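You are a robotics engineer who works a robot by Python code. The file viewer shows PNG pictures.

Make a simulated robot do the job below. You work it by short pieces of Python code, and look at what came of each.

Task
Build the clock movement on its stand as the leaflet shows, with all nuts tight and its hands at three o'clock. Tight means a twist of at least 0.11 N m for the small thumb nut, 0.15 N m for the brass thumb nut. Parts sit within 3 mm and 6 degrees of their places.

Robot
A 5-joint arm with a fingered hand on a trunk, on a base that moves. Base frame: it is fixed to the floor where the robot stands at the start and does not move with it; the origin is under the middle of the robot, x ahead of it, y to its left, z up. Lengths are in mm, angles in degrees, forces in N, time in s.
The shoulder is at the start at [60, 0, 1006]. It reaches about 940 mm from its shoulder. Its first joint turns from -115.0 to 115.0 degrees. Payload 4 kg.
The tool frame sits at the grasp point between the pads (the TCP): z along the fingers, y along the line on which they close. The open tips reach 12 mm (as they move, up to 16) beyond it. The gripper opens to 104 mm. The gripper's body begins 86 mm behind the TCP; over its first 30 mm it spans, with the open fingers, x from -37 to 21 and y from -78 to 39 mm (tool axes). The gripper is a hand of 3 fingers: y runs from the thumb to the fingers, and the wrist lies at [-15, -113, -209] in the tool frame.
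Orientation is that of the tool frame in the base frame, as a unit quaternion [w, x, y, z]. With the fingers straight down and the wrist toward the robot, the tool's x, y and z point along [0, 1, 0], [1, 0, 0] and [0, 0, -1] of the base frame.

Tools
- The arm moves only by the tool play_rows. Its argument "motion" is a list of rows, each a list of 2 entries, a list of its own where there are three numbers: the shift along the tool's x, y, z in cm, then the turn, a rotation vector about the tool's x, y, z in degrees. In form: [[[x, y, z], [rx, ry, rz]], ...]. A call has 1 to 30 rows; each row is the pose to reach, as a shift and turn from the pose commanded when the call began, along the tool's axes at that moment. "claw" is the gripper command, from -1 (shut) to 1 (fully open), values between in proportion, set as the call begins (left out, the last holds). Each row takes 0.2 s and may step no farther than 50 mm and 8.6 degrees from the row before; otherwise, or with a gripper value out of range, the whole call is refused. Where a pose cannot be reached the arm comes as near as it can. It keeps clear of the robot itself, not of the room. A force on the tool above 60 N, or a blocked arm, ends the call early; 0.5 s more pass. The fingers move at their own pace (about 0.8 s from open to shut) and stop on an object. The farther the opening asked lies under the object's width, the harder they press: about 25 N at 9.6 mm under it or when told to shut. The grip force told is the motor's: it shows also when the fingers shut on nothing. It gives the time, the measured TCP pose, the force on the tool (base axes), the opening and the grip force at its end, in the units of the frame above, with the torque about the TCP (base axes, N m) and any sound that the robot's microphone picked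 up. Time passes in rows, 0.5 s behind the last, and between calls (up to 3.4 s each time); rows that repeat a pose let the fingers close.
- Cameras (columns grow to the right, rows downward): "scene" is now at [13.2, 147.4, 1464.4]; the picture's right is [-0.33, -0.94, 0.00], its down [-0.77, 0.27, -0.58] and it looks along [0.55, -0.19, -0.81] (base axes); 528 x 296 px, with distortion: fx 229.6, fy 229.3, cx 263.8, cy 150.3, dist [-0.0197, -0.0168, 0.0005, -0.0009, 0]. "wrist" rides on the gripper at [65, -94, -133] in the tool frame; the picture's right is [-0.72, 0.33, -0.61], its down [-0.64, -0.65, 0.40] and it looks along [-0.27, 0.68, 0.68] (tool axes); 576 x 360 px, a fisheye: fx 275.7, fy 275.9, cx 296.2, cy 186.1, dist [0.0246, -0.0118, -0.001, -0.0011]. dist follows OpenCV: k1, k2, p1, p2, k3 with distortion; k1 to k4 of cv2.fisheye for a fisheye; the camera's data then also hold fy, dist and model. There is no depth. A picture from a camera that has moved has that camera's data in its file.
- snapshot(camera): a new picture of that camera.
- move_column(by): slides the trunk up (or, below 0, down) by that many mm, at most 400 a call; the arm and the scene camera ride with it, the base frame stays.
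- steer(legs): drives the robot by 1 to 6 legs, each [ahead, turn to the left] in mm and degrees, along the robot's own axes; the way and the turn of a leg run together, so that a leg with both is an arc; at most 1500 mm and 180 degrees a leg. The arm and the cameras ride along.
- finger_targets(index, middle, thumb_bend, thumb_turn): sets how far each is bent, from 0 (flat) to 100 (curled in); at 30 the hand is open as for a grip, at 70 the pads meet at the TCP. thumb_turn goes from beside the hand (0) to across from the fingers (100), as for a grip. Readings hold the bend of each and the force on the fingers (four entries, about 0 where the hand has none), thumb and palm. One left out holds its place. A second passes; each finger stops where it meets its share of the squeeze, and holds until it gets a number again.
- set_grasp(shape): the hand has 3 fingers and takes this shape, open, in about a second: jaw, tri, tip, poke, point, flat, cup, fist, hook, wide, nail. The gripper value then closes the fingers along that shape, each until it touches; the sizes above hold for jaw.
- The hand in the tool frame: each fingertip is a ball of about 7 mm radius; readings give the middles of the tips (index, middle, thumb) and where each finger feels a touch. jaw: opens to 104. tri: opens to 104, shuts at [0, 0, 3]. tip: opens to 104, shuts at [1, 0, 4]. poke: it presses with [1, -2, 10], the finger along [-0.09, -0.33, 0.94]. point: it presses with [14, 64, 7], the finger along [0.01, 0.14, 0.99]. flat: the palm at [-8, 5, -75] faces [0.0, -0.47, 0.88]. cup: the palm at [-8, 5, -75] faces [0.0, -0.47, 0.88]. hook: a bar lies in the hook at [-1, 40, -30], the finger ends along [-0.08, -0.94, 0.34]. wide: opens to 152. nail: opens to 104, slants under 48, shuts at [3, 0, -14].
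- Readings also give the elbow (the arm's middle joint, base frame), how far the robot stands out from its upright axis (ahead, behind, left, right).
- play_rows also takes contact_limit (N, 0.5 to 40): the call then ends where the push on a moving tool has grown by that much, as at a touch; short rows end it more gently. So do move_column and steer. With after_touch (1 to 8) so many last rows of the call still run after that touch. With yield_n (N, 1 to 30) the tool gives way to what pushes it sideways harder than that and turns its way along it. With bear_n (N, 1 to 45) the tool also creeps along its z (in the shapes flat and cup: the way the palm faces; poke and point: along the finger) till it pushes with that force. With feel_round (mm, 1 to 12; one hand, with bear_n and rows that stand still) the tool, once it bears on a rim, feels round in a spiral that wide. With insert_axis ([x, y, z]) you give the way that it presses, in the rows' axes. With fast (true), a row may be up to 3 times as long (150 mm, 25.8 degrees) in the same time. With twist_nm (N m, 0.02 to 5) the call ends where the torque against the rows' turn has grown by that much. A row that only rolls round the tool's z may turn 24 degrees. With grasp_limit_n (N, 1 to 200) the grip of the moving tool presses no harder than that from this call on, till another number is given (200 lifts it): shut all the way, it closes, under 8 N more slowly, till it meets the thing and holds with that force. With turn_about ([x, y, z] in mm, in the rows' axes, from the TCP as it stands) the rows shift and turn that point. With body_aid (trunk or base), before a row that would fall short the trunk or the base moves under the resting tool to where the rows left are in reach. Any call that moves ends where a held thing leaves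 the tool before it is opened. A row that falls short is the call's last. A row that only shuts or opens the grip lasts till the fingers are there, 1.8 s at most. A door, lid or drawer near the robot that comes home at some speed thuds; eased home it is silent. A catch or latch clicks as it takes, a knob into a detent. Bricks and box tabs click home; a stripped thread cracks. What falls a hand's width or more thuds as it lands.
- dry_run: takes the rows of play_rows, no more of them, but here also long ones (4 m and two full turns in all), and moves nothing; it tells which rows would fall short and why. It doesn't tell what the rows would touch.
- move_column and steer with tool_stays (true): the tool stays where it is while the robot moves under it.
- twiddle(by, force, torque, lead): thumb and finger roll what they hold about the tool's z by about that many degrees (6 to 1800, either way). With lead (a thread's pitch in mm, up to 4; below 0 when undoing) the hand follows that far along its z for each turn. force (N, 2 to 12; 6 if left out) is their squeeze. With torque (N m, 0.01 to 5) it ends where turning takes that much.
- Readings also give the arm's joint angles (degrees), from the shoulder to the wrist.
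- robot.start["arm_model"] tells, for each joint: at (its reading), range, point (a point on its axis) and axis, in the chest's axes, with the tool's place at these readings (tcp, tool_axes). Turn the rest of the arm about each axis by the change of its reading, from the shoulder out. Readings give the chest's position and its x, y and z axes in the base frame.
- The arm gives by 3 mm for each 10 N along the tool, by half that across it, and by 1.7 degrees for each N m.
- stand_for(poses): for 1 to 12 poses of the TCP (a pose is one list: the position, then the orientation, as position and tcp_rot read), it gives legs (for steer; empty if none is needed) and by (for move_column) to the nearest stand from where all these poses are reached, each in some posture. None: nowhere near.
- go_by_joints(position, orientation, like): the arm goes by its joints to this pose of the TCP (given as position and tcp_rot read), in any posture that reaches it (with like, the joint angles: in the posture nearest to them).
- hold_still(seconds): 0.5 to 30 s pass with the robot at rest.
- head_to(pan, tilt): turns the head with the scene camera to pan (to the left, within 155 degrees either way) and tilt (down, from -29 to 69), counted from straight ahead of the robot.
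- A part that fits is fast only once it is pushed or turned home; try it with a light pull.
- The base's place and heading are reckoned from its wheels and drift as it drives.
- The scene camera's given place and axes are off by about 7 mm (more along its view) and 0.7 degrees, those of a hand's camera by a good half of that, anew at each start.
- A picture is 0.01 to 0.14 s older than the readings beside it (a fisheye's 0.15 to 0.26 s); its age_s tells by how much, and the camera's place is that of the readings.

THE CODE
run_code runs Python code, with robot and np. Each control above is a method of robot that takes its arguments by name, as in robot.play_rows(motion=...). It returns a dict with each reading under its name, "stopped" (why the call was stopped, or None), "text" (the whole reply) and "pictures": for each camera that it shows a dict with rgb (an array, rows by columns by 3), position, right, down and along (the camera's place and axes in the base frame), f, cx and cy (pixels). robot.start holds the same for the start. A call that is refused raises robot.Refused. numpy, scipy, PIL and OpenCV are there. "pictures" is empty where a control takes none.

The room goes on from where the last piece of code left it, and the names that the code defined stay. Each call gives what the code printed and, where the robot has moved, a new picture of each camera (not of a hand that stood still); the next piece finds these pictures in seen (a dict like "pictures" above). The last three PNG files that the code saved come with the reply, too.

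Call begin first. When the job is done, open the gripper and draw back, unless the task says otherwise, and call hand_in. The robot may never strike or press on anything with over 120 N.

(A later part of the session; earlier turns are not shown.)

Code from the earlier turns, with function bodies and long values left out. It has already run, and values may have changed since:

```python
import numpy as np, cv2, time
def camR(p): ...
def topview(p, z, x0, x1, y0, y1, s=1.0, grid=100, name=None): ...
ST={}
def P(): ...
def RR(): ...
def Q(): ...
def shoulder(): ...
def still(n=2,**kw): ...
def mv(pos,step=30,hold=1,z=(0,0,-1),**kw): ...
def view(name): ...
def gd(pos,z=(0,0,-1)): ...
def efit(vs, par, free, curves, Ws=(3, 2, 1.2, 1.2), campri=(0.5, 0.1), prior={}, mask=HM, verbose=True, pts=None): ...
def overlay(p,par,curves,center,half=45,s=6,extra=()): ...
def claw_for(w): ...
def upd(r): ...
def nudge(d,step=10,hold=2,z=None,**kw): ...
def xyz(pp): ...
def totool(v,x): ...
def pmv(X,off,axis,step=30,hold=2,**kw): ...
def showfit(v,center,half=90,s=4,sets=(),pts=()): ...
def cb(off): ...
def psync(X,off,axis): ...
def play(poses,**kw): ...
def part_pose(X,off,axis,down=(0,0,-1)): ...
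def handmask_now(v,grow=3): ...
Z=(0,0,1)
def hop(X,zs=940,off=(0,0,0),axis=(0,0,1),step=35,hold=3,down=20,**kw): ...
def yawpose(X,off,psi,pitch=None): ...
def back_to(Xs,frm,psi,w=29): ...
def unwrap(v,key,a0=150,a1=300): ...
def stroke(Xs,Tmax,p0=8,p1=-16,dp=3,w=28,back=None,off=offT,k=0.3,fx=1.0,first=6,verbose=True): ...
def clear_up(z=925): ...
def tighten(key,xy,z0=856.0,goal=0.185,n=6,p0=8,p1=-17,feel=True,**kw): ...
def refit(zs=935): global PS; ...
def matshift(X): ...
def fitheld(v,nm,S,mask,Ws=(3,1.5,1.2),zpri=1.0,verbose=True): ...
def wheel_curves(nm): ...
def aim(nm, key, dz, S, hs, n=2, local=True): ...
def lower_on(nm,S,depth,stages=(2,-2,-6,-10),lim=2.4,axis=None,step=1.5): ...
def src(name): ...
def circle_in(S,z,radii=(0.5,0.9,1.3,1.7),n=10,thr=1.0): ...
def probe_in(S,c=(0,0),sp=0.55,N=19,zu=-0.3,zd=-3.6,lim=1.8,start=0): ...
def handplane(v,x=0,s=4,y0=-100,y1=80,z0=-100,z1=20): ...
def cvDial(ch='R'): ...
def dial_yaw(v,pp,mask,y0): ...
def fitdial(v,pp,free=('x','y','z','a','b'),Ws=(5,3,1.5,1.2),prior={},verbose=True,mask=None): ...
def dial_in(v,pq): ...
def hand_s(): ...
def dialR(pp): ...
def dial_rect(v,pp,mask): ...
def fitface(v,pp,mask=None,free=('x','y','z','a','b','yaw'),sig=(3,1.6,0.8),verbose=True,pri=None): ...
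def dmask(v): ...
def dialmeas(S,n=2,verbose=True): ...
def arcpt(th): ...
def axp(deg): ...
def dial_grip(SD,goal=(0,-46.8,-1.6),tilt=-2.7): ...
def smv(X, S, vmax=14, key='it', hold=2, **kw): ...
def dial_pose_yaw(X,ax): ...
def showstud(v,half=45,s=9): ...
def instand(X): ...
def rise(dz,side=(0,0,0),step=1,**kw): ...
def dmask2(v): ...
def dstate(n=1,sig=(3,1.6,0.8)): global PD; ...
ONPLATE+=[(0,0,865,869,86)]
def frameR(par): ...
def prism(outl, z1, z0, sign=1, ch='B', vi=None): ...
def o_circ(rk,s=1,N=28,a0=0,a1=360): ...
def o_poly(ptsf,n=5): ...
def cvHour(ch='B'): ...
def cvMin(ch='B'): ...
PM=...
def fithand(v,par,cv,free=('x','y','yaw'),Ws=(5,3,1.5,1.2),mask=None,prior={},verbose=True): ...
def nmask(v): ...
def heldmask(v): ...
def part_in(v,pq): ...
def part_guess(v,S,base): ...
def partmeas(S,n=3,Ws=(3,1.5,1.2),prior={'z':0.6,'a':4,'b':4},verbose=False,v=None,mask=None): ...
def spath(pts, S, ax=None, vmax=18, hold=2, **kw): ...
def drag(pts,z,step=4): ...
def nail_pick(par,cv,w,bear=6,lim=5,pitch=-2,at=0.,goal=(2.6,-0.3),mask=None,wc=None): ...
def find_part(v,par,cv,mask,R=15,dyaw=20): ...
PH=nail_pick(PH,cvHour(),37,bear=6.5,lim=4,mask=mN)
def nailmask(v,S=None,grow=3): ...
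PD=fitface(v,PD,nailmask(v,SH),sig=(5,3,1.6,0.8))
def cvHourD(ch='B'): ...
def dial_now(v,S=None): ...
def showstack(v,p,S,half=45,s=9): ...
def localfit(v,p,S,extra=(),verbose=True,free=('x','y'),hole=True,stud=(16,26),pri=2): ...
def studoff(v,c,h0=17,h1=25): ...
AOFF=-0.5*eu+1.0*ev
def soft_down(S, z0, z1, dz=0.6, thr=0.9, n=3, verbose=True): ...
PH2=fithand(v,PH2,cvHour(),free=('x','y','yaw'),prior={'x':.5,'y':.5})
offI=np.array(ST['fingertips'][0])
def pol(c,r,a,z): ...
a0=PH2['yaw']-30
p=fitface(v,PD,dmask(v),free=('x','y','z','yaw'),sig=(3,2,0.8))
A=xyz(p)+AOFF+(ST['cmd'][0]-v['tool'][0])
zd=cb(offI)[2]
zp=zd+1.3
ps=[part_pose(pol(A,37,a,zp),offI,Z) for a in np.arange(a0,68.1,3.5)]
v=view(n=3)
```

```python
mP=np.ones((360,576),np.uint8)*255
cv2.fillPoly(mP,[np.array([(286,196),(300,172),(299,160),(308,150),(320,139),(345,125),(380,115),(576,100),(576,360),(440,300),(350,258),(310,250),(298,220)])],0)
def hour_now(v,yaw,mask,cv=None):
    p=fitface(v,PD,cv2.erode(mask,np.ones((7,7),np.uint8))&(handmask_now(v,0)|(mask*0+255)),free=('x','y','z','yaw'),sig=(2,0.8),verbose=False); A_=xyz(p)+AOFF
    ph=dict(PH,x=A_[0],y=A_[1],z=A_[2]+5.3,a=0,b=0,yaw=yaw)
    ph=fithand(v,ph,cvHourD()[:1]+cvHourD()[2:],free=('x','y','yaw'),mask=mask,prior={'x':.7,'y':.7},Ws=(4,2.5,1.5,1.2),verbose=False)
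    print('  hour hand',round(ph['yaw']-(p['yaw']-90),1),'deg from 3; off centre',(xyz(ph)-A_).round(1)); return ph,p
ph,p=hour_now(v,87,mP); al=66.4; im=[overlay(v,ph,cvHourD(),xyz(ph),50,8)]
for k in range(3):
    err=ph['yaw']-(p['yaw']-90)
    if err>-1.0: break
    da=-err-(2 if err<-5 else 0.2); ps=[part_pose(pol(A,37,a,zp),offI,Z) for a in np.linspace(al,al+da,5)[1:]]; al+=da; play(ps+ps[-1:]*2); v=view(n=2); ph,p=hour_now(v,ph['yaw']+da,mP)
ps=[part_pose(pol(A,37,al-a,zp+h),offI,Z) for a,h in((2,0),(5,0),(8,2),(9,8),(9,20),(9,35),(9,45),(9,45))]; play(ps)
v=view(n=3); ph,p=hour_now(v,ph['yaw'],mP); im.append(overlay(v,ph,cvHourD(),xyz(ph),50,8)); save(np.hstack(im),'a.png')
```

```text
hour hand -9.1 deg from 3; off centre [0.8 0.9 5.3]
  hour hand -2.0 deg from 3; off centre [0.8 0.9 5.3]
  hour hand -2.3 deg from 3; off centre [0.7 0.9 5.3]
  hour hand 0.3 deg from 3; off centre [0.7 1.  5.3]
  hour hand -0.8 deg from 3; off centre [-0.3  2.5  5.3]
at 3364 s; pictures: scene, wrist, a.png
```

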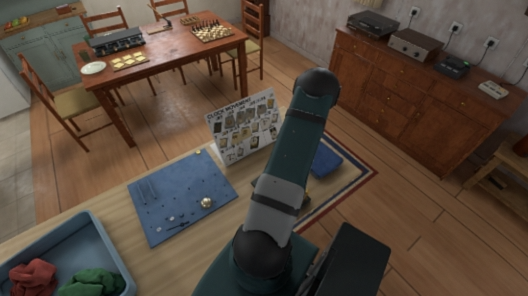

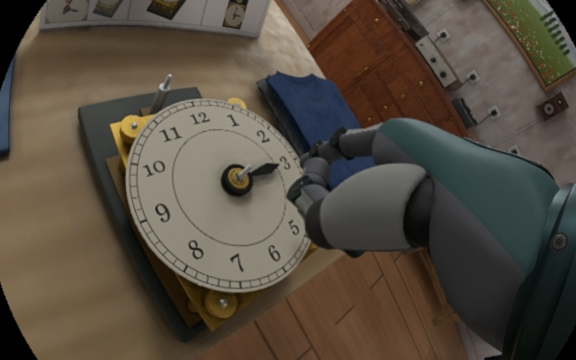

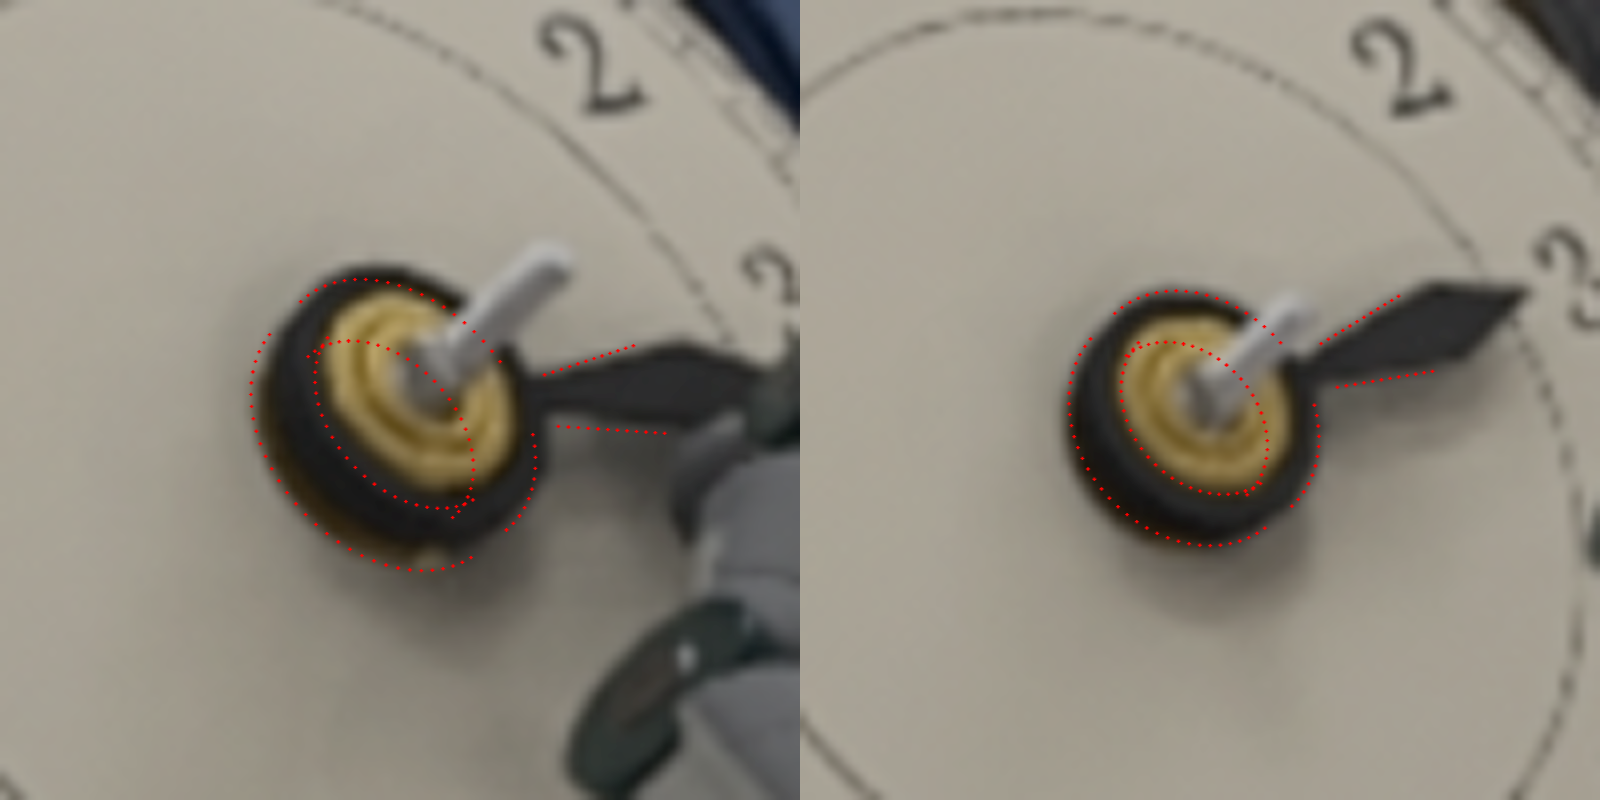

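```python
upd(robot.set_grasp(shape='tri')); still(5,claw=claw_for(100)); vs=[]
for X in (A+[-40,40,50],A+[10,45,45],A+[35,-15,45],A+[-10,-10,60]):
    mv([X[0],X[1],max(P()[2],925)],step=20,hold=0); mv(X,step=10,hold=3,contact_limit=3); v=view(n=4); p=fitface(v,PD,dmask2(v),sig=(2,0.8)); 
    # put every view into the dial's frame
    Rd=dialR(p); R0_=dialR(dict(p,a=0,b=0,yaw=188.5)); dR=R0_@Rd.T; v=setcam(dict(v),np.array([811.6,272,868.5])+dR@(v['position']-xyz(p)),dR@camR(v)); vs.append(v); mk=dmask2(v)
nudge([0,0,20],hold=0)
ph=dict(PH,x=810.8,y=271.4,z=875,a=0,b=0,yaw=98.5)
ph,tv,_,O=efit(vs,ph,['x','y','z','a','b','yaw'],[prism(o_circ('ro',1,40,14,346),0,'h',1,'B'),prism(o_poly(lambda p:[(15,p['w0']+.32),(p['lm'],p['wm']),(p['lt'],0)],8),'t0','t1',1,'B')],Ws=(4,2.5,1.5,1.2),campri=(0.2,0.03),mask=mk)
save(np.vstack([np.hstack([overlay(t,ph,cvHour()[::2],xyz(ph)+[0,12,0],55,8) for t in tv[:2]]),np.hstack([overlay(t,ph,cvHour()[::2],xyz(ph)+[0,12,0],55,8) for t in tv[2:]])]),'a.png')
```

```text
face {'x': 812.32, 'y': 272.51, 'z': 868.33, 'a': -0.28, 'b': -0.08, 'yaw': 188.47} corr 0.98 7316
  face {'x': 811.78, 'y': 271.97, 'z': 868.72, 'a': 0.05, 'b': -0.07, 'yaw': 188.52} corr 0.92 11401
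  face {'x': 812.01, 'y': 272.26, 'z': 868.37, 'a': -0.08, 'b': -0.11, 'yaw': 188.54} corr 0.91 11657
  face {'x': 812.15, 'y': 272.49, 'z': 868.85, 'a': 0.01, 'b': -0.06, 'yaw': 188.56} corr 0.98 9356
x=811.04±0.14 y=272.49±0.27 z=875.47±0.49 a=3.68±1.57 b=-0.50±0.62 yaw=97.85±0.17 | n 208 med 0.34
at 3377 s; pictures: scene, wrist, a.png
```

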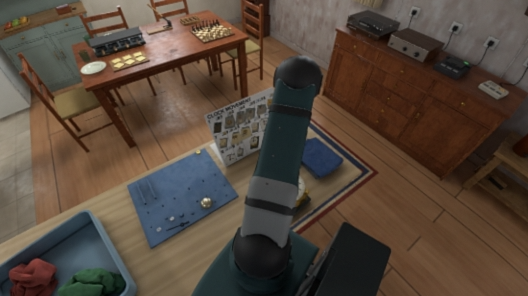

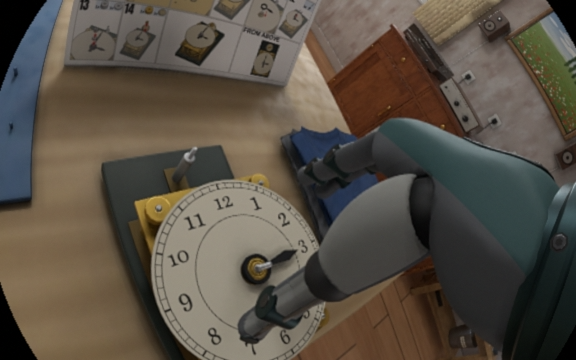

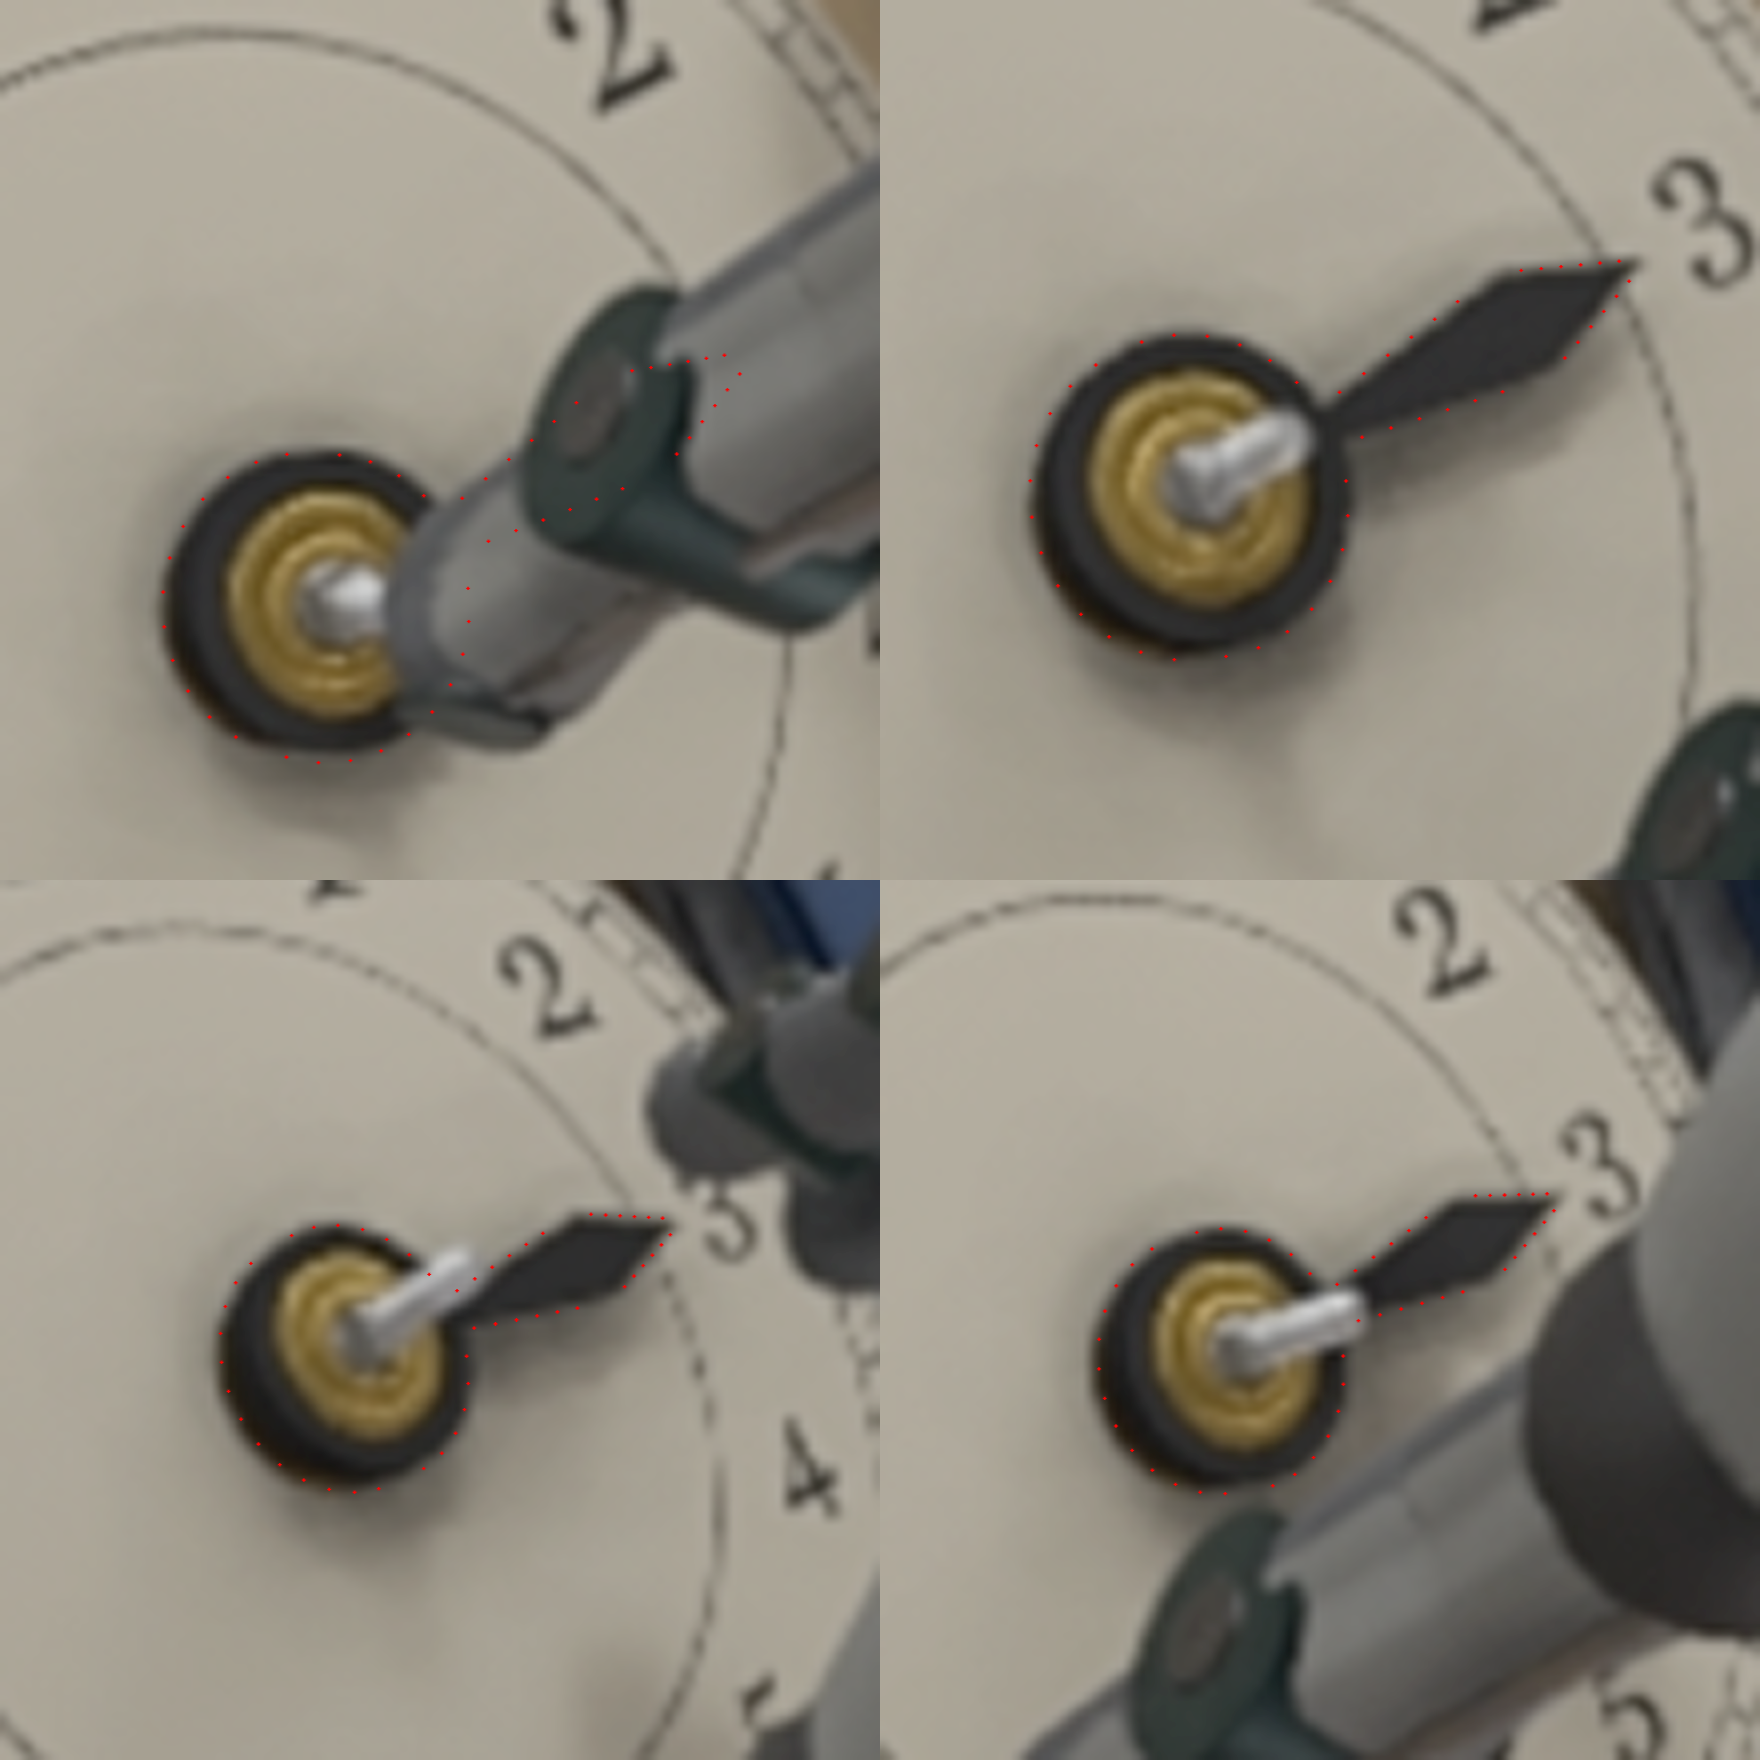

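```python
ONPLATE+=[(0,0,869,876,14)]
mv([790,200,935],step=30,hold=0); upd(robot.set_grasp(shape='nail')); still(1,claw=claw_for(30))
hop([690,-175,815],zs=935,hold=0); gd(np.array([690,-175,812.])); still(3); v=view(n=4)
PM.update(z=773.2,a=0,b=0,h=3.9,t0=1.0,t1=2.0); PM=find_part(v,PM,cvMin(),nailmask(v),R=12,dyaw=4); PM=fithand(v,PM,cvMin(),mask=nailmask(v))
def o_sq(k,n=4):
    def f(par):
        s=par[k]; t=np.linspace(-.55,.55,n); U=[];N=[]
        for a in range(4):
            c,s_=np.cos(a*np.pi/2),np.sin(a*np.pi/2); U.append(np.c_[c*s-s_*t*s,s_*s+c*t*s]); N.append(np.tile([c,s_],(n,1)))
        return np.vstack(U),np.vstack(N)
    return f
mv([668,-190,790],step=8,hold=3,contact_limit=3); v2=view(n=5)
PM['sq']=2.8
pp,tv,_,O=efit([v,v2],PM,['x','y','yaw','ro','h','w0','lm','wm','lt','lb','wb','w1','t0','t1'],cvMin(),Ws=(3,1.5,1.2),mask=nailmask(v),prior={'t0':.5,'t1':.5,'h':.5,'lt':1.5,'lm':2})
PM=pp
save(np.hstack([overlay(tv[0],PM,cvMin(),xyz(PM),75,6),showfit(tv[1],xyz(PM),45,10,[(PM,cvMin()+[prism(o_sq('sq'),0,0)],(255,0,0))])]),'a.png')
```

```text
x=684.34±0.10 y=-204.13±0.14 yaw=260.46±0.14 | n 52 med 0.14
x=684.07±0.44 y=-204.14±0.38 yaw=260.59±0.16 ro=9.15±0.13 h=4.04±0.43 w0=1.57±0.23 lm=53.37±1.50 wm=3.00±0.26 lt=76.23±1.18 lb=32.30±0.28 wb=6.47±0.38 w1=3.21±0.45 t0=0.89±0.33 t1=1.85±0.34 | n 94 med 0.08
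at 3389 s; pictures: scene, wrist, a.png
```

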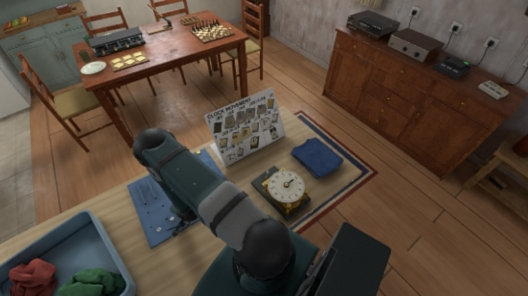

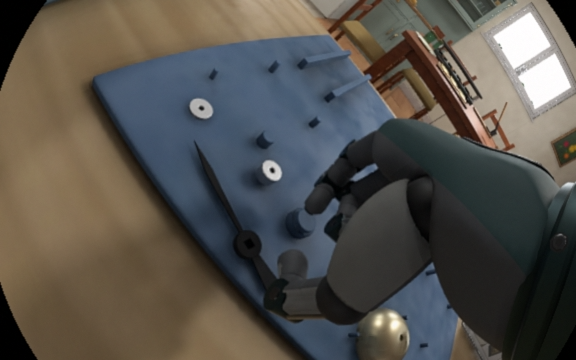

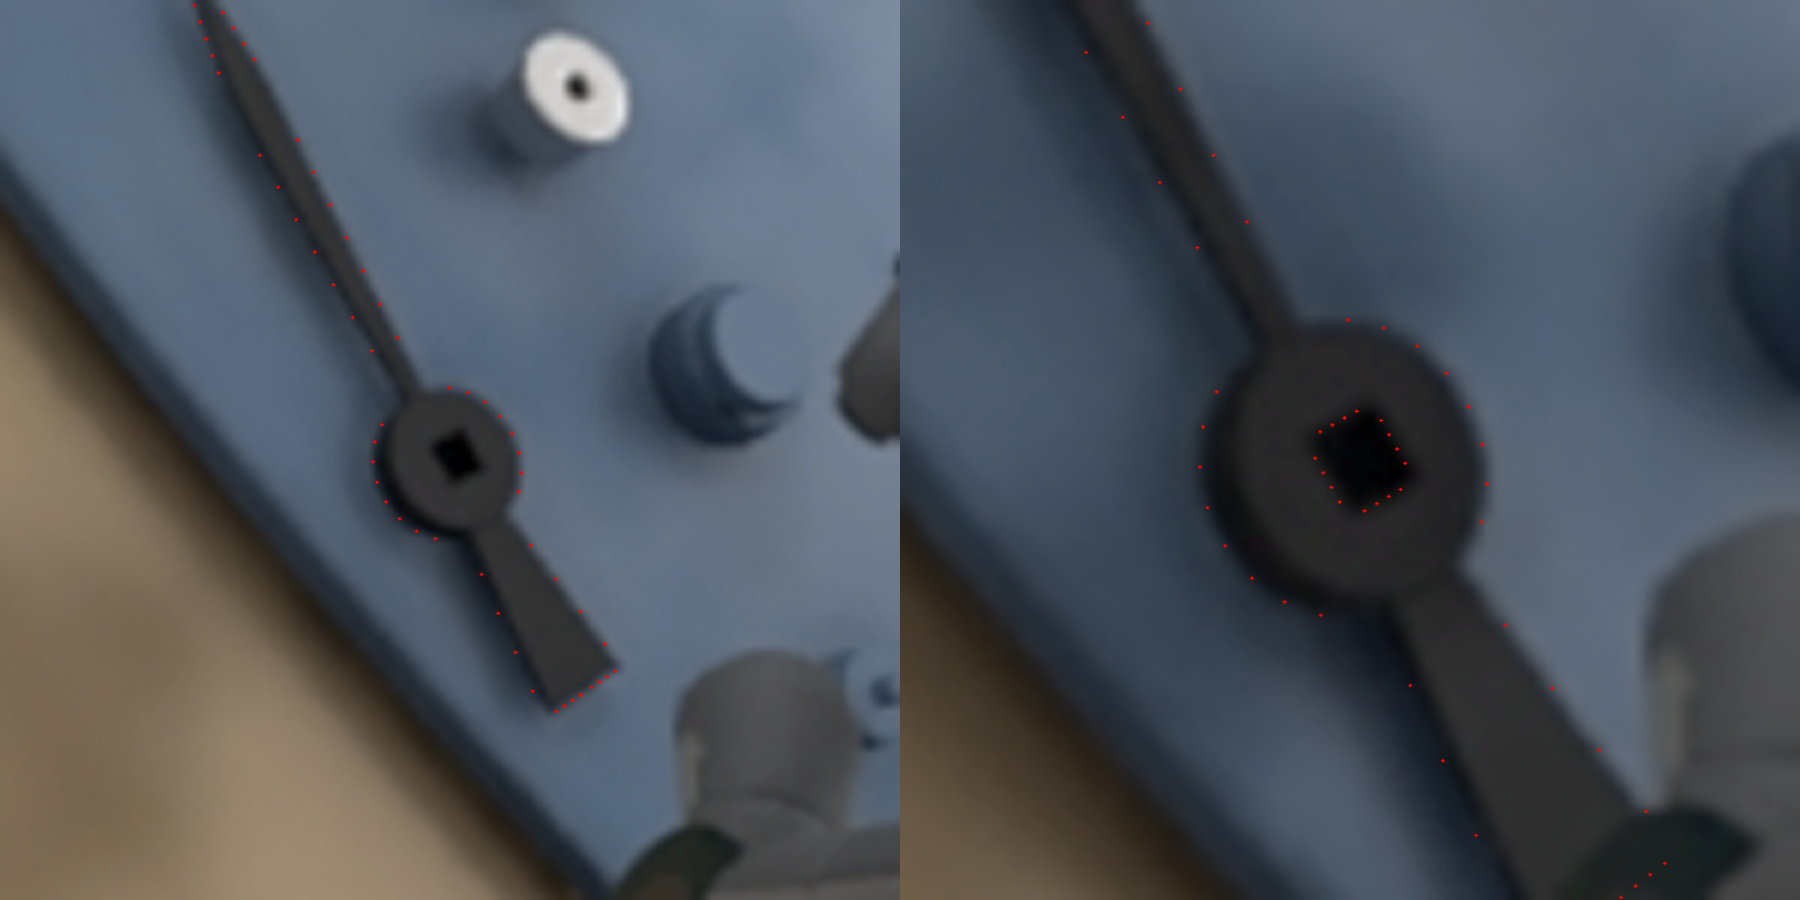

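```python
def nail_pick(par,cv,w,bear=6,lim=5,pitch=-2,at=0.,goal=(2.6,-0.3),mask=None,wc=None,fit=None):
    if ST.get('cmd_lost'): gd(P()+[0,0,3])
    if cb([2,0,-7])[2]<783: rise(783-cb([2,0,-7])[2],step=5)
    still(5,claw=claw_for(w)); off=np.array([goal[0],goal[1],-10.5]); tgt=lambda p: xyz(p)+at*frameR(p)[:,0]
    fit=fit or (lambda v,par: fithand(v,par,cv,mask=mask,Ws=(3,2,1.2)))
    pmv(tgt(par)+[0,0,14],off,axp(pitch),step=8,hold=3); v=view(n=3); par=fit(v,par); d=tgt(par)-totool(v,off); ims=[overlay(v,par,cv,xyz(par),60,7)]
    assert np.hypot(d[0],d[1])<3
    X=cb(off)+[d[0],d[1],0]; pmv([X[0],X[1],776],off,axp(pitch),step=3,hold=2,contact_limit=4)
    r=pmv([X[0],X[1],770],off,axp(pitch),step=0.6,hold=1,contact_limit=2.5); still(5,bear_n=bear); hand_s(); v=view(n=2); ims.append(overlay(v,par,cv,xyz(par),60,7))
    r=still(10,claw=-1 if wc is None else claw_for(wc),grasp_limit_n=lim,bear_n=bear); hand_s(); print('  tcp',P())
    return par,ims
mM=np.ones((360,576),np.uint8)*255
cv2.fillPoly(mM,[np.array([(277,250),(282,241),(292,237),(303,240),(311,250),(312,278),(320,278),(326,262),(335,235),(360,200),(576,100),(576,360),(255,360),(262,280),(277,268)]),np.array([(295,212),(300,198),(330,160),(380,115),(576,100),(360,200),(335,215),(322,222),(312,229),(301,226)])],0)
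PM,ims=nail_pick(PM,cvMin(),22,bear=9,lim=6,pitch=-1.5,goal=(2.8,-0.3),mask=mM)
v=view(n=3); ims.append(overlay(v,PM,cvMin(),xyz(PM),60,7))
rise(9,step=2,grasp_limit_n=4); hand_s(); v=view(n=3); ims.append(showfit(v,totool(v,[2.8,0,-12]),60,7))
save(np.vstack([np.hstack(ims[:2]),np.hstack(ims[2:])]),'a.png')
```

```text
x=683.65±0.13 y=-204.56±0.22 yaw=260.47±0.16 | n 37 med 0.08
  extra: {'stopped in row 9': "the force on the tool changed by as much as was asked; the commanded pose now lies on the row's line, as far a"}
  w 21.8 gf 0.1 [2.4, 0.0, 7.4] [[3.3, 18.6, -13.9], [-9.3, -4.2, -47.4], [1.5, -19.4, -15.4]] [[5.6, 13.4, -6.5], None, [0.1, -20.3, -8.2]] [0.82, 0.28, 7.97]
  w 13.1 gf 6.0 [9.9, 0.1, 10.0] [[3.4, 13.3, -14.2], [-8.6, -2.4, -57.6], [2.6, -15.1, -15.5]] [[3.2, 10.0, -8.7], None, [2.5, -11.1, -9.9]] [0.24, 1.72, 8.81]
  tcp [ 681.7 -203.4  761.5]
  w 12.4 gf 4.0 [3.1, 0.0, 3.4] [[3.0, 12.9, -13.6], [-8.2, -3.8, -56.0], [3.0, -15.3, -14.4]] [[2.1, 8.1, -10.2], None, [0.6, -9.2, -8.9]] [-0.14, 0.28, -0.24]
at 3401 s; pictures: scene, wrist, a.png
```

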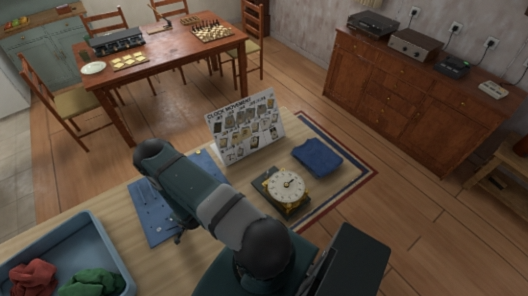

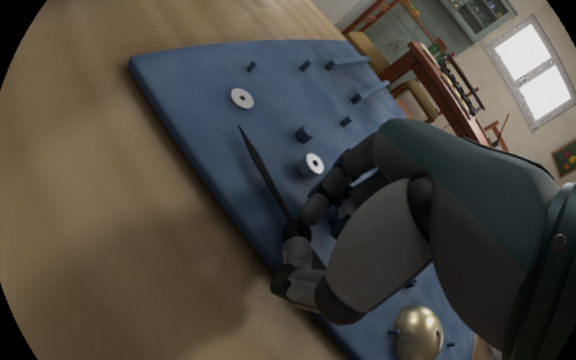

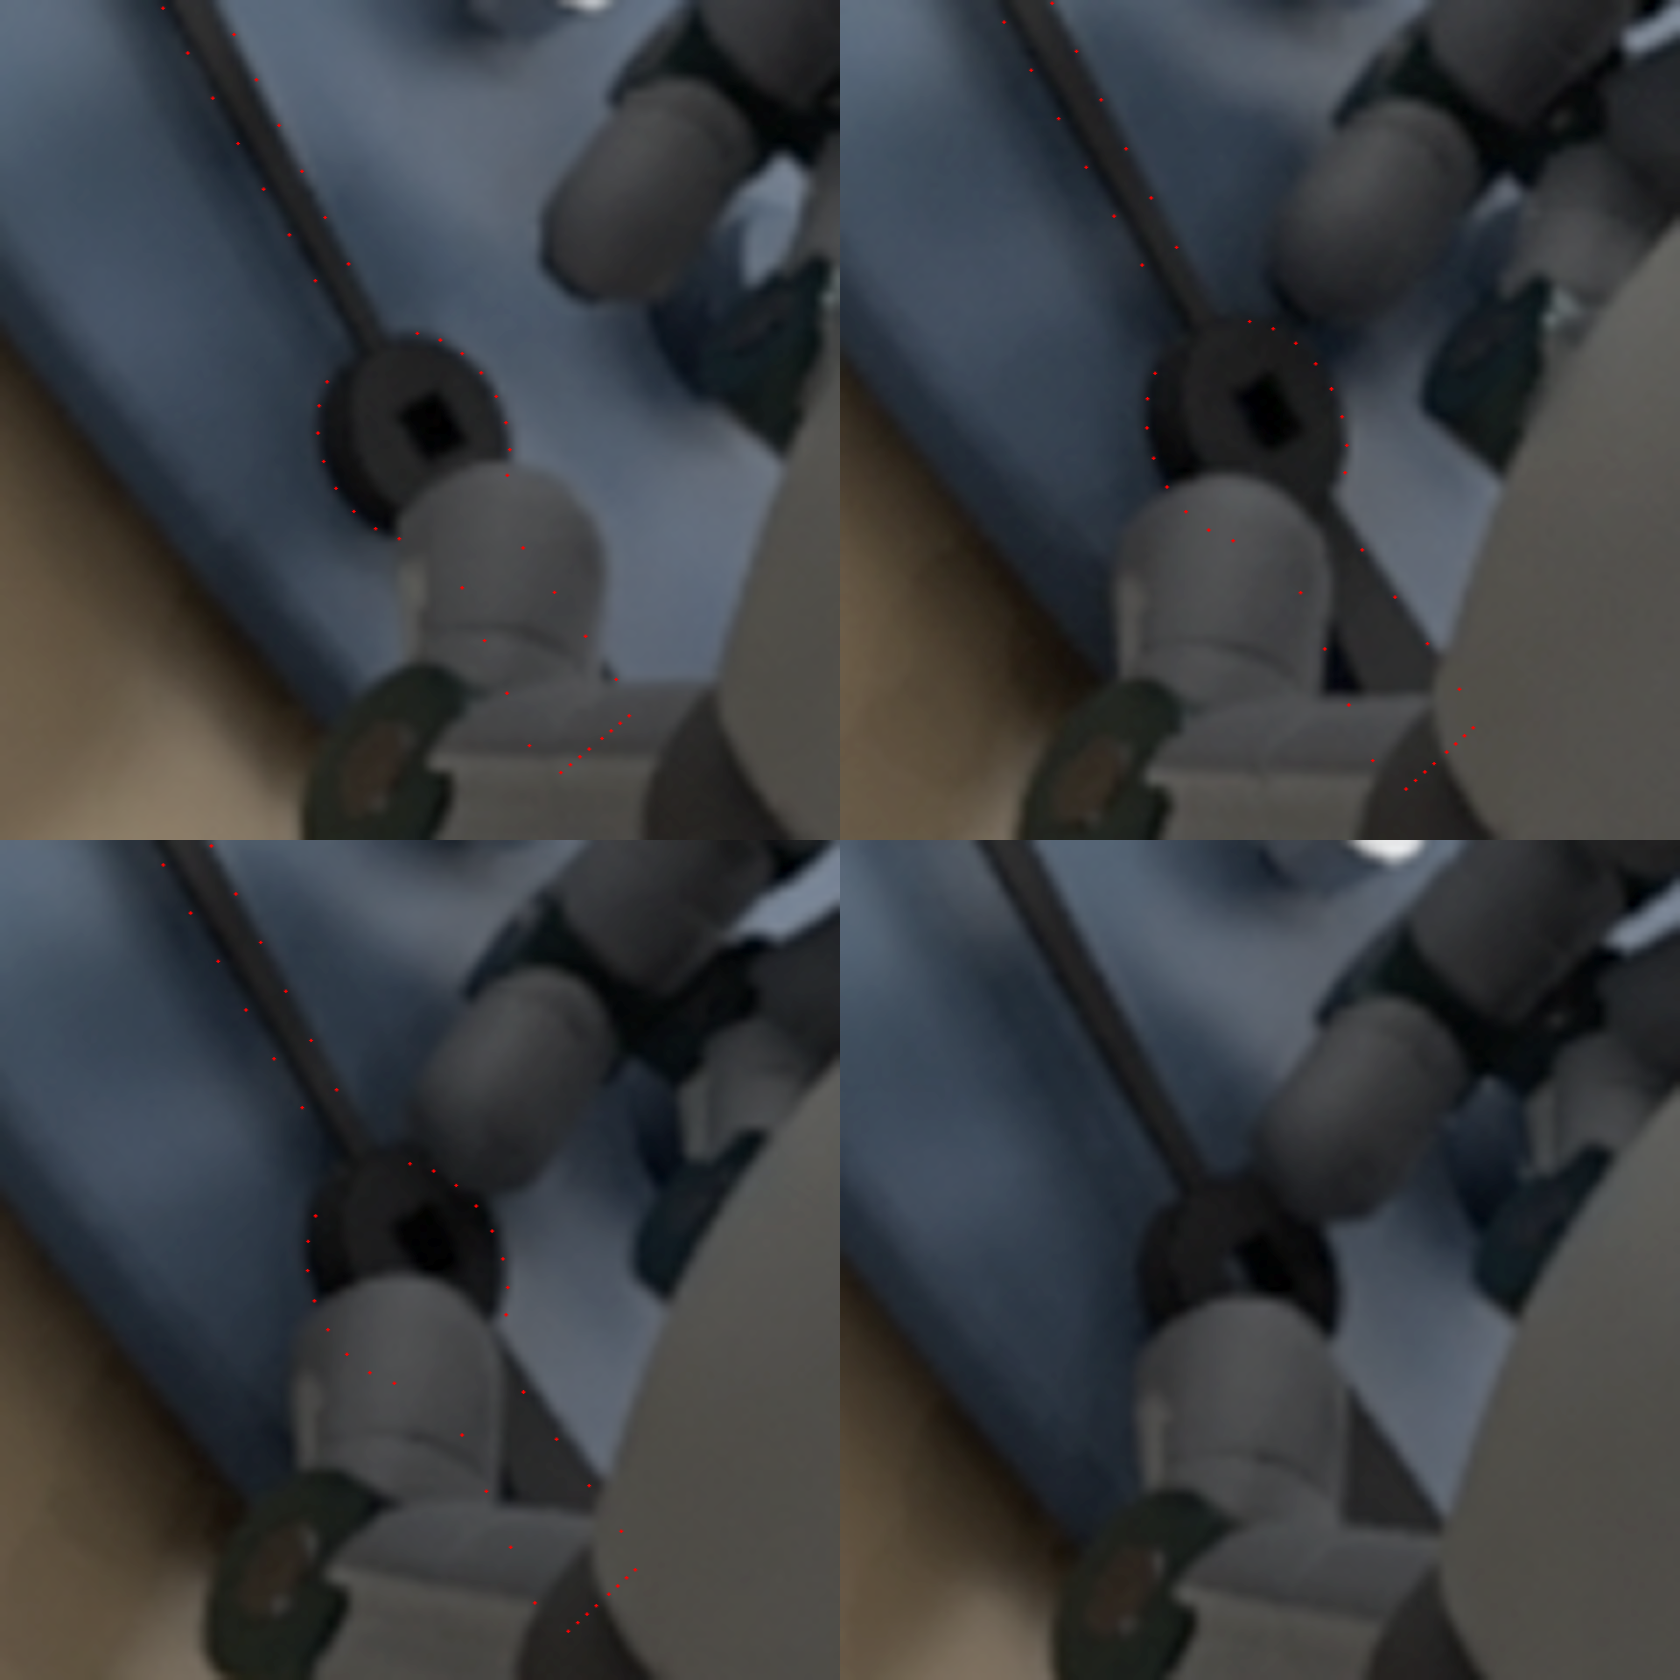

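```python
def cvMinD(ch='R'): return [prism(o_circ('ro',1,24,18,150),0,'h',1,ch),prism(o_circ('ro',1,24,210,342),0,'h',1,ch),prism(o_poly(lambda p:[(10,p['w0']),(p['lm'],p['wm']),(p['lt'],0)],10),'t0','t1',1,ch),prism(o_poly(lambda p:[(-p['lb'],p['wb']),(-9,p['w1'])],10),'t0','t1',1,ch)]
PM.update(w0=1.25,wm=2.75,wb=6.1,w1=3.1,ro=9.05,h=4.0)
SMh=dict(base=dict(PM),cv=cvMinD(),mask=mM,it=np.array([2.8,-0.8,-11.5]),ax=np.array([0,0,1.]),d=np.array([np.sin(np.radians(58.5)),np.cos(np.radians(58.5)),0]))
X=cb(SMh['it']); r=spath([[X[0]+8,X[1],790],[770,-150,785],[790,-40,785]],SMh,ax=Z,vmax=22,hold=2); hand_s()
partmeas(SMh,verbose=True,prior={'z':1.0,'a':6,'b':6},Ws=(5,3,1.5,1.2)); v=SMh['v']
save(np.hstack([overlay(v,SMh['pq'],SMh['cv'],xyz(SMh['pq']),112,4),overlay(v,SMh['pq'],SMh['cv']+[prism(o_sq('sq'),0,0)],xyz(SMh['pq']),32,14)]),'a.png')
```

```text
w 12.4 gf 3.7 [3.0, 0.0, 3.3] [[3.0, 12.9, -13.6], [-8.2, -3.8, -56.0], [3.0, -15.3, -14.4]] [[2.0, 8.4, -9.8], None, [0.6, -8.6, -7.2]] [0.41, -0.03, -0.29]
x=790.34±0.59 y=-40.19±0.44 z=783.43±0.83 a=1.14±1.76 b=-4.48±1.13 yaw=238.12±1.01 | n 73 med 0.14
  in tool [  3.3   -0.45 -10.84] axis deg [-4.2   1.45] pointer 60.8 world yaw 238.1 tilt 1.1 -4.5
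at 3404 s; pictures: scene, wrist, a.png
```

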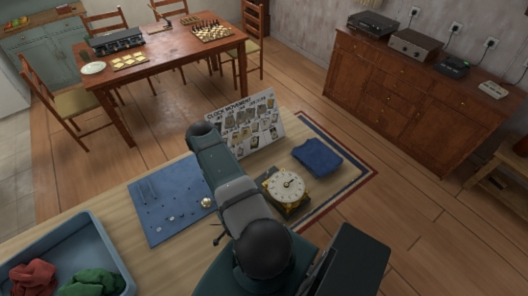

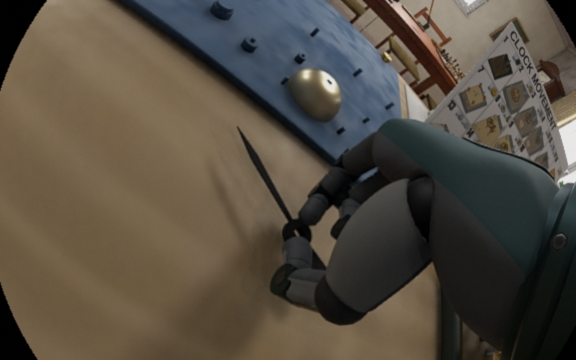

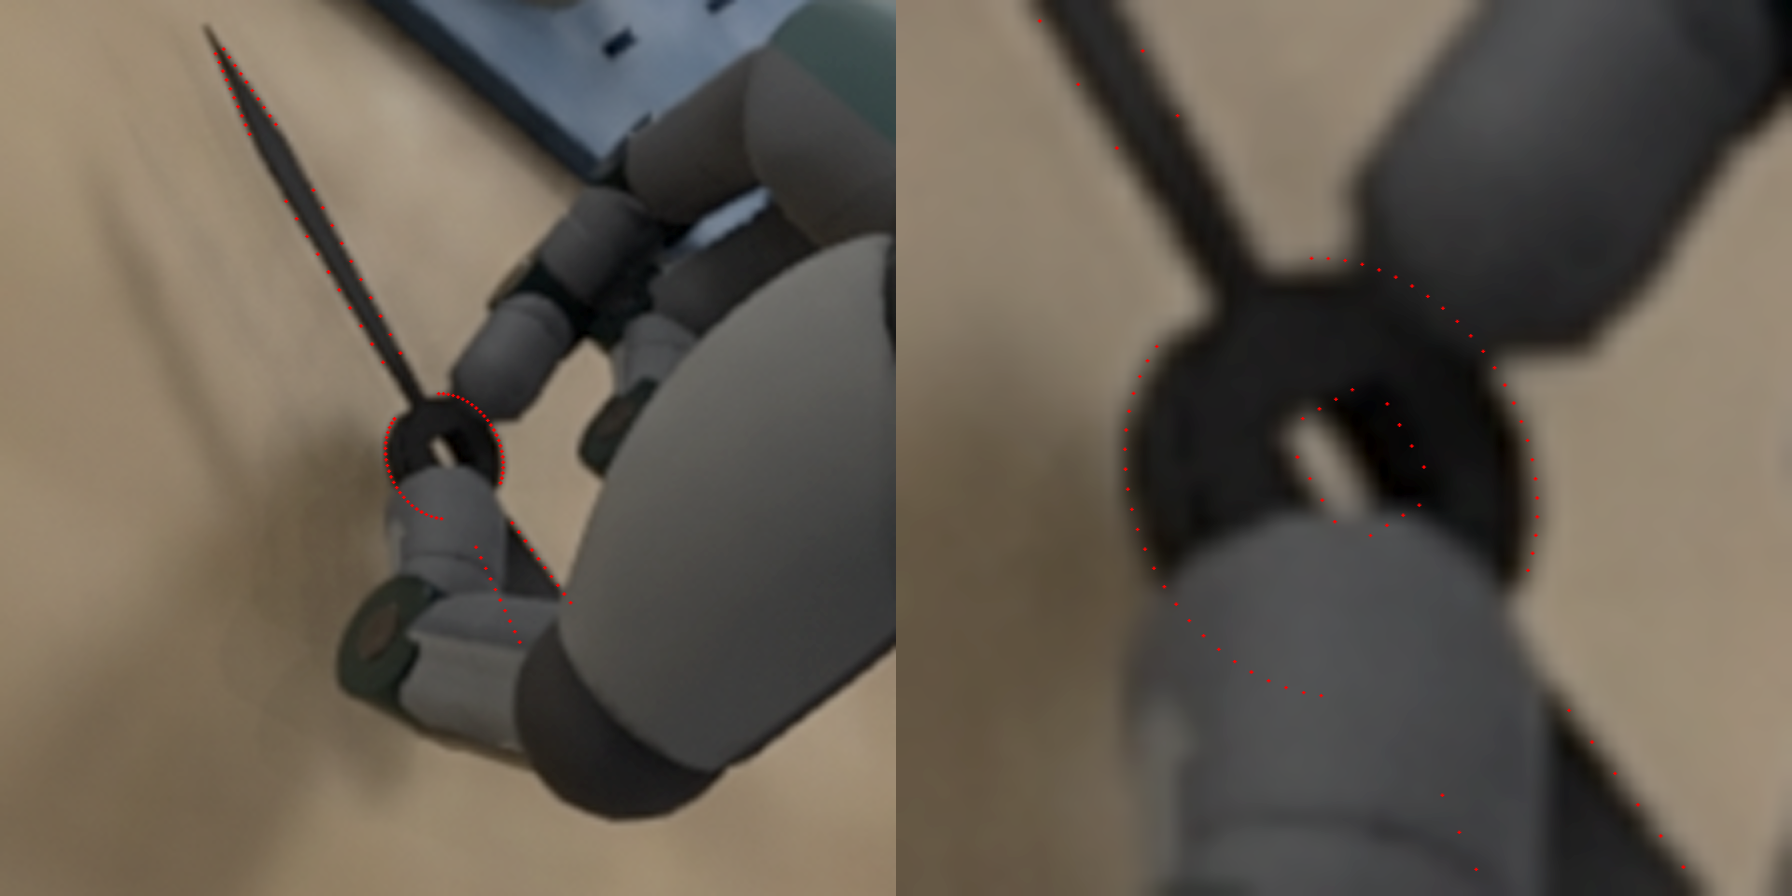

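```python
r=spath([[760,80,795],[752,115,860],[770,170,905],[792,240,908]],SMh,ax=Z,vmax=26,hold=3); hand_s(); print(P(),ST['cmd'][0])
if not r['stopped']:
    v=view(n=3); SMh['cv']=cvMinD('B'); p=dial_now(v,SMh); print(xyz(p))
    save(np.hstack([overlay(v,part_guess(v,SMh,SMh['base']),SMh['cv'],totool(v,SMh['it']),112,4),showfit(v,totool(v,SMh['it']),32,14)]),'a.png')
```

```text
w 12.4 gf 4.5 [4.1, 0.0, 4.2] [[3.1, 12.9, -14.3], [-9.5, -2.6, -55.2], [3.0, -15.3, -14.4]] [[1.7, 8.3, -8.7], None, [0.8, -9.9, -8.3]] [-0.04, -0.09, -0.33]
[792.8 242.5 895.7] [794.01 242.66 897.16]
[813.37 271.62 868.82]
at 3408 s; pictures: scene, wrist, a.png
```

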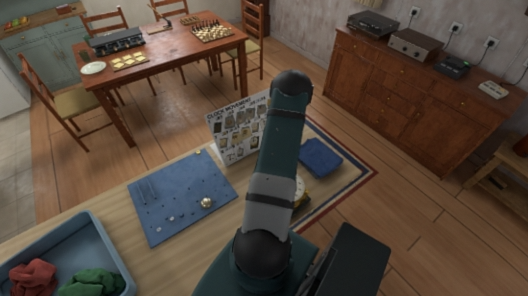

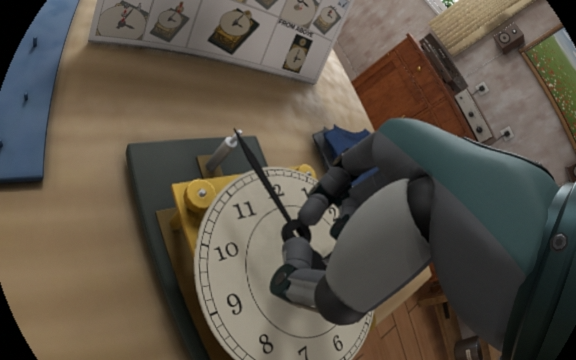

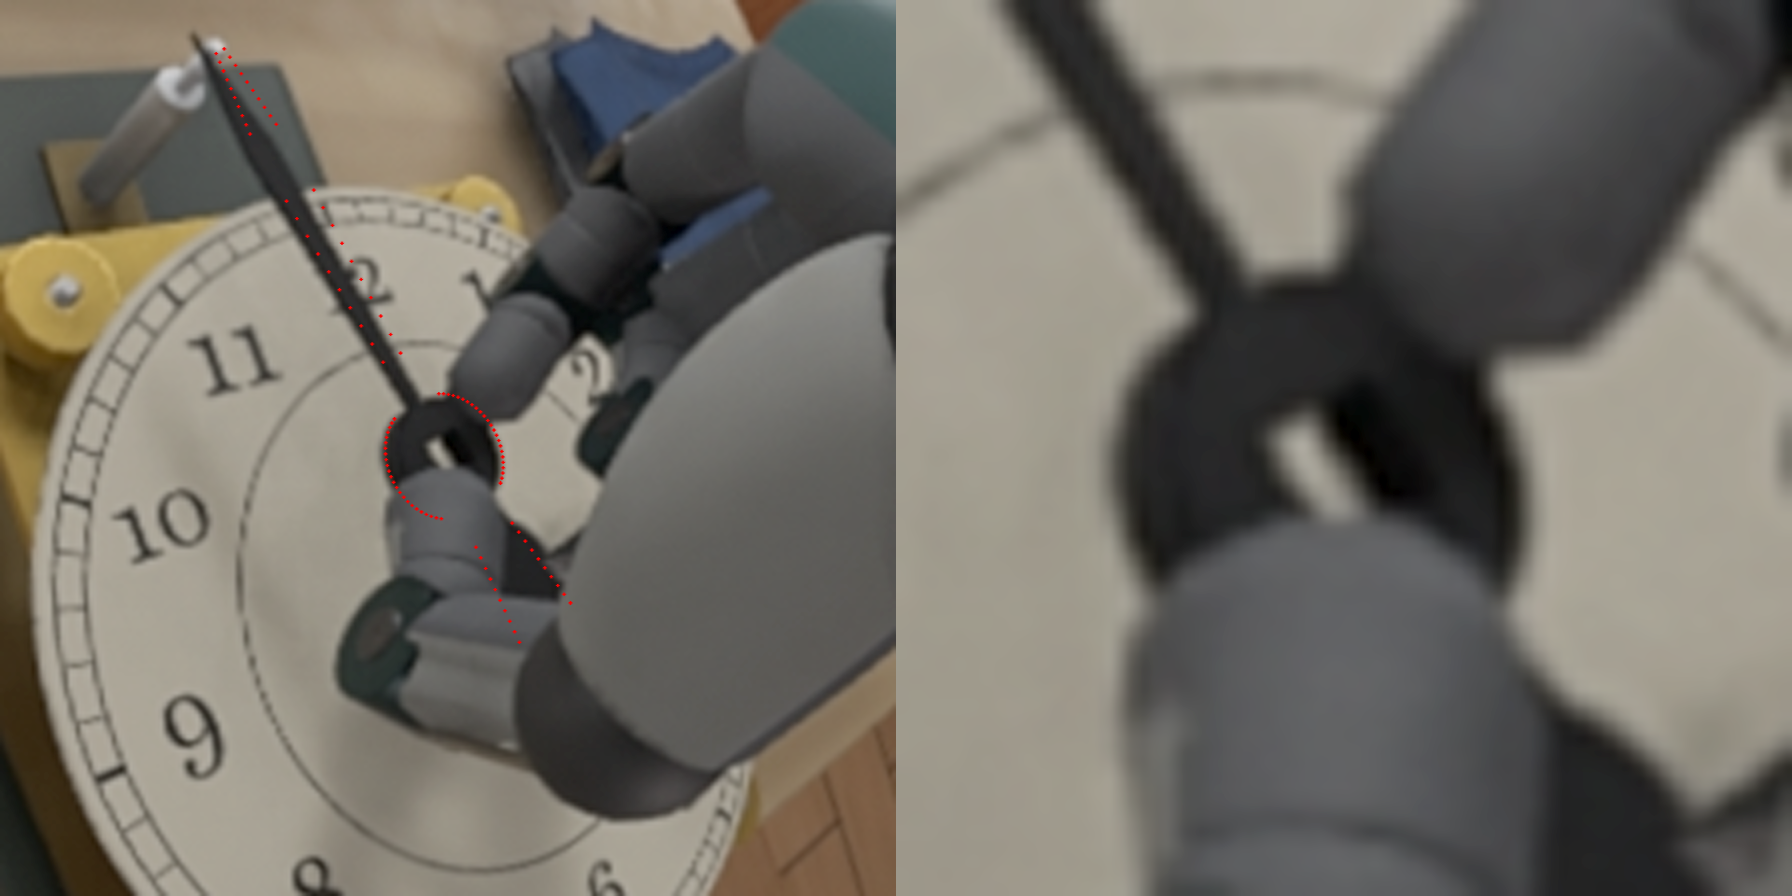

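```python
def slide_y(S,y):
    it=S['it']; r_=it-np.array(CP); S['it']=it+r_*(y-it[1])/r_[1]; S['bot']=S['it']+S['ax']*S['base']['h']; print('  slid',S['it'],'bot',S['bot'])
SMh['base'].update(ro=8.9,w0=1.1,wm=2.55,wb=5.9,w1=2.9)
SMh['cv']=cvMinD('B')[:3]
SMh['it']=np.array([3.2,-0.9,-10.0]); SMh['ax']=np.array([-0.12,0.0,0.993])
partmeas(SMh,v=v,verbose=True,prior={'z':0.4,'a':5,'b':5},Ws=(5,3,1.5,1.2)); slide_y(SMh,-0.9)
im1=overlay(v,SMh['pq'],SMh['cv']+[prism(o_sq('sq'),0,0),prism(o_sq('sq'),4,4)],xyz(SMh['pq']),32,14); im0=overlay(v,SMh['pq'],SMh['cv'],xyz(SMh['pq']),112,4)
for f in (0,0.5,1):
    ax=np.array(SMh['ax'])*[f,f,1]; pp,R=part_pose([811,271.5,900],SMh['bot'],ax); d=R@SMh['d']; print(f,np.degrees(np.arctan2(d[1],d[0]))%360)
save(np.hstack([im0,im1]),'a.png')
```

```text
x=791.59±0.17 y=239.62±0.34 z=906.56±0.39 a=1.29±1.63 b=-8.71±1.63 yaw=199.41±1.08 | n 63 med 0.14
  in tool [  3.36  -0.78 -10.14] axis deg [-5.15  6.91] pointer 64.0 world yaw 199.4 tilt 1.3 -8.7
  slid [  3.44  -0.9  -10.31] bot [ 3.08 -0.42 -6.35]
0 194.28035359477275
0.5 190.1914631261521
1 185.1616253081247
at 3408 s; pictures: a.png
```

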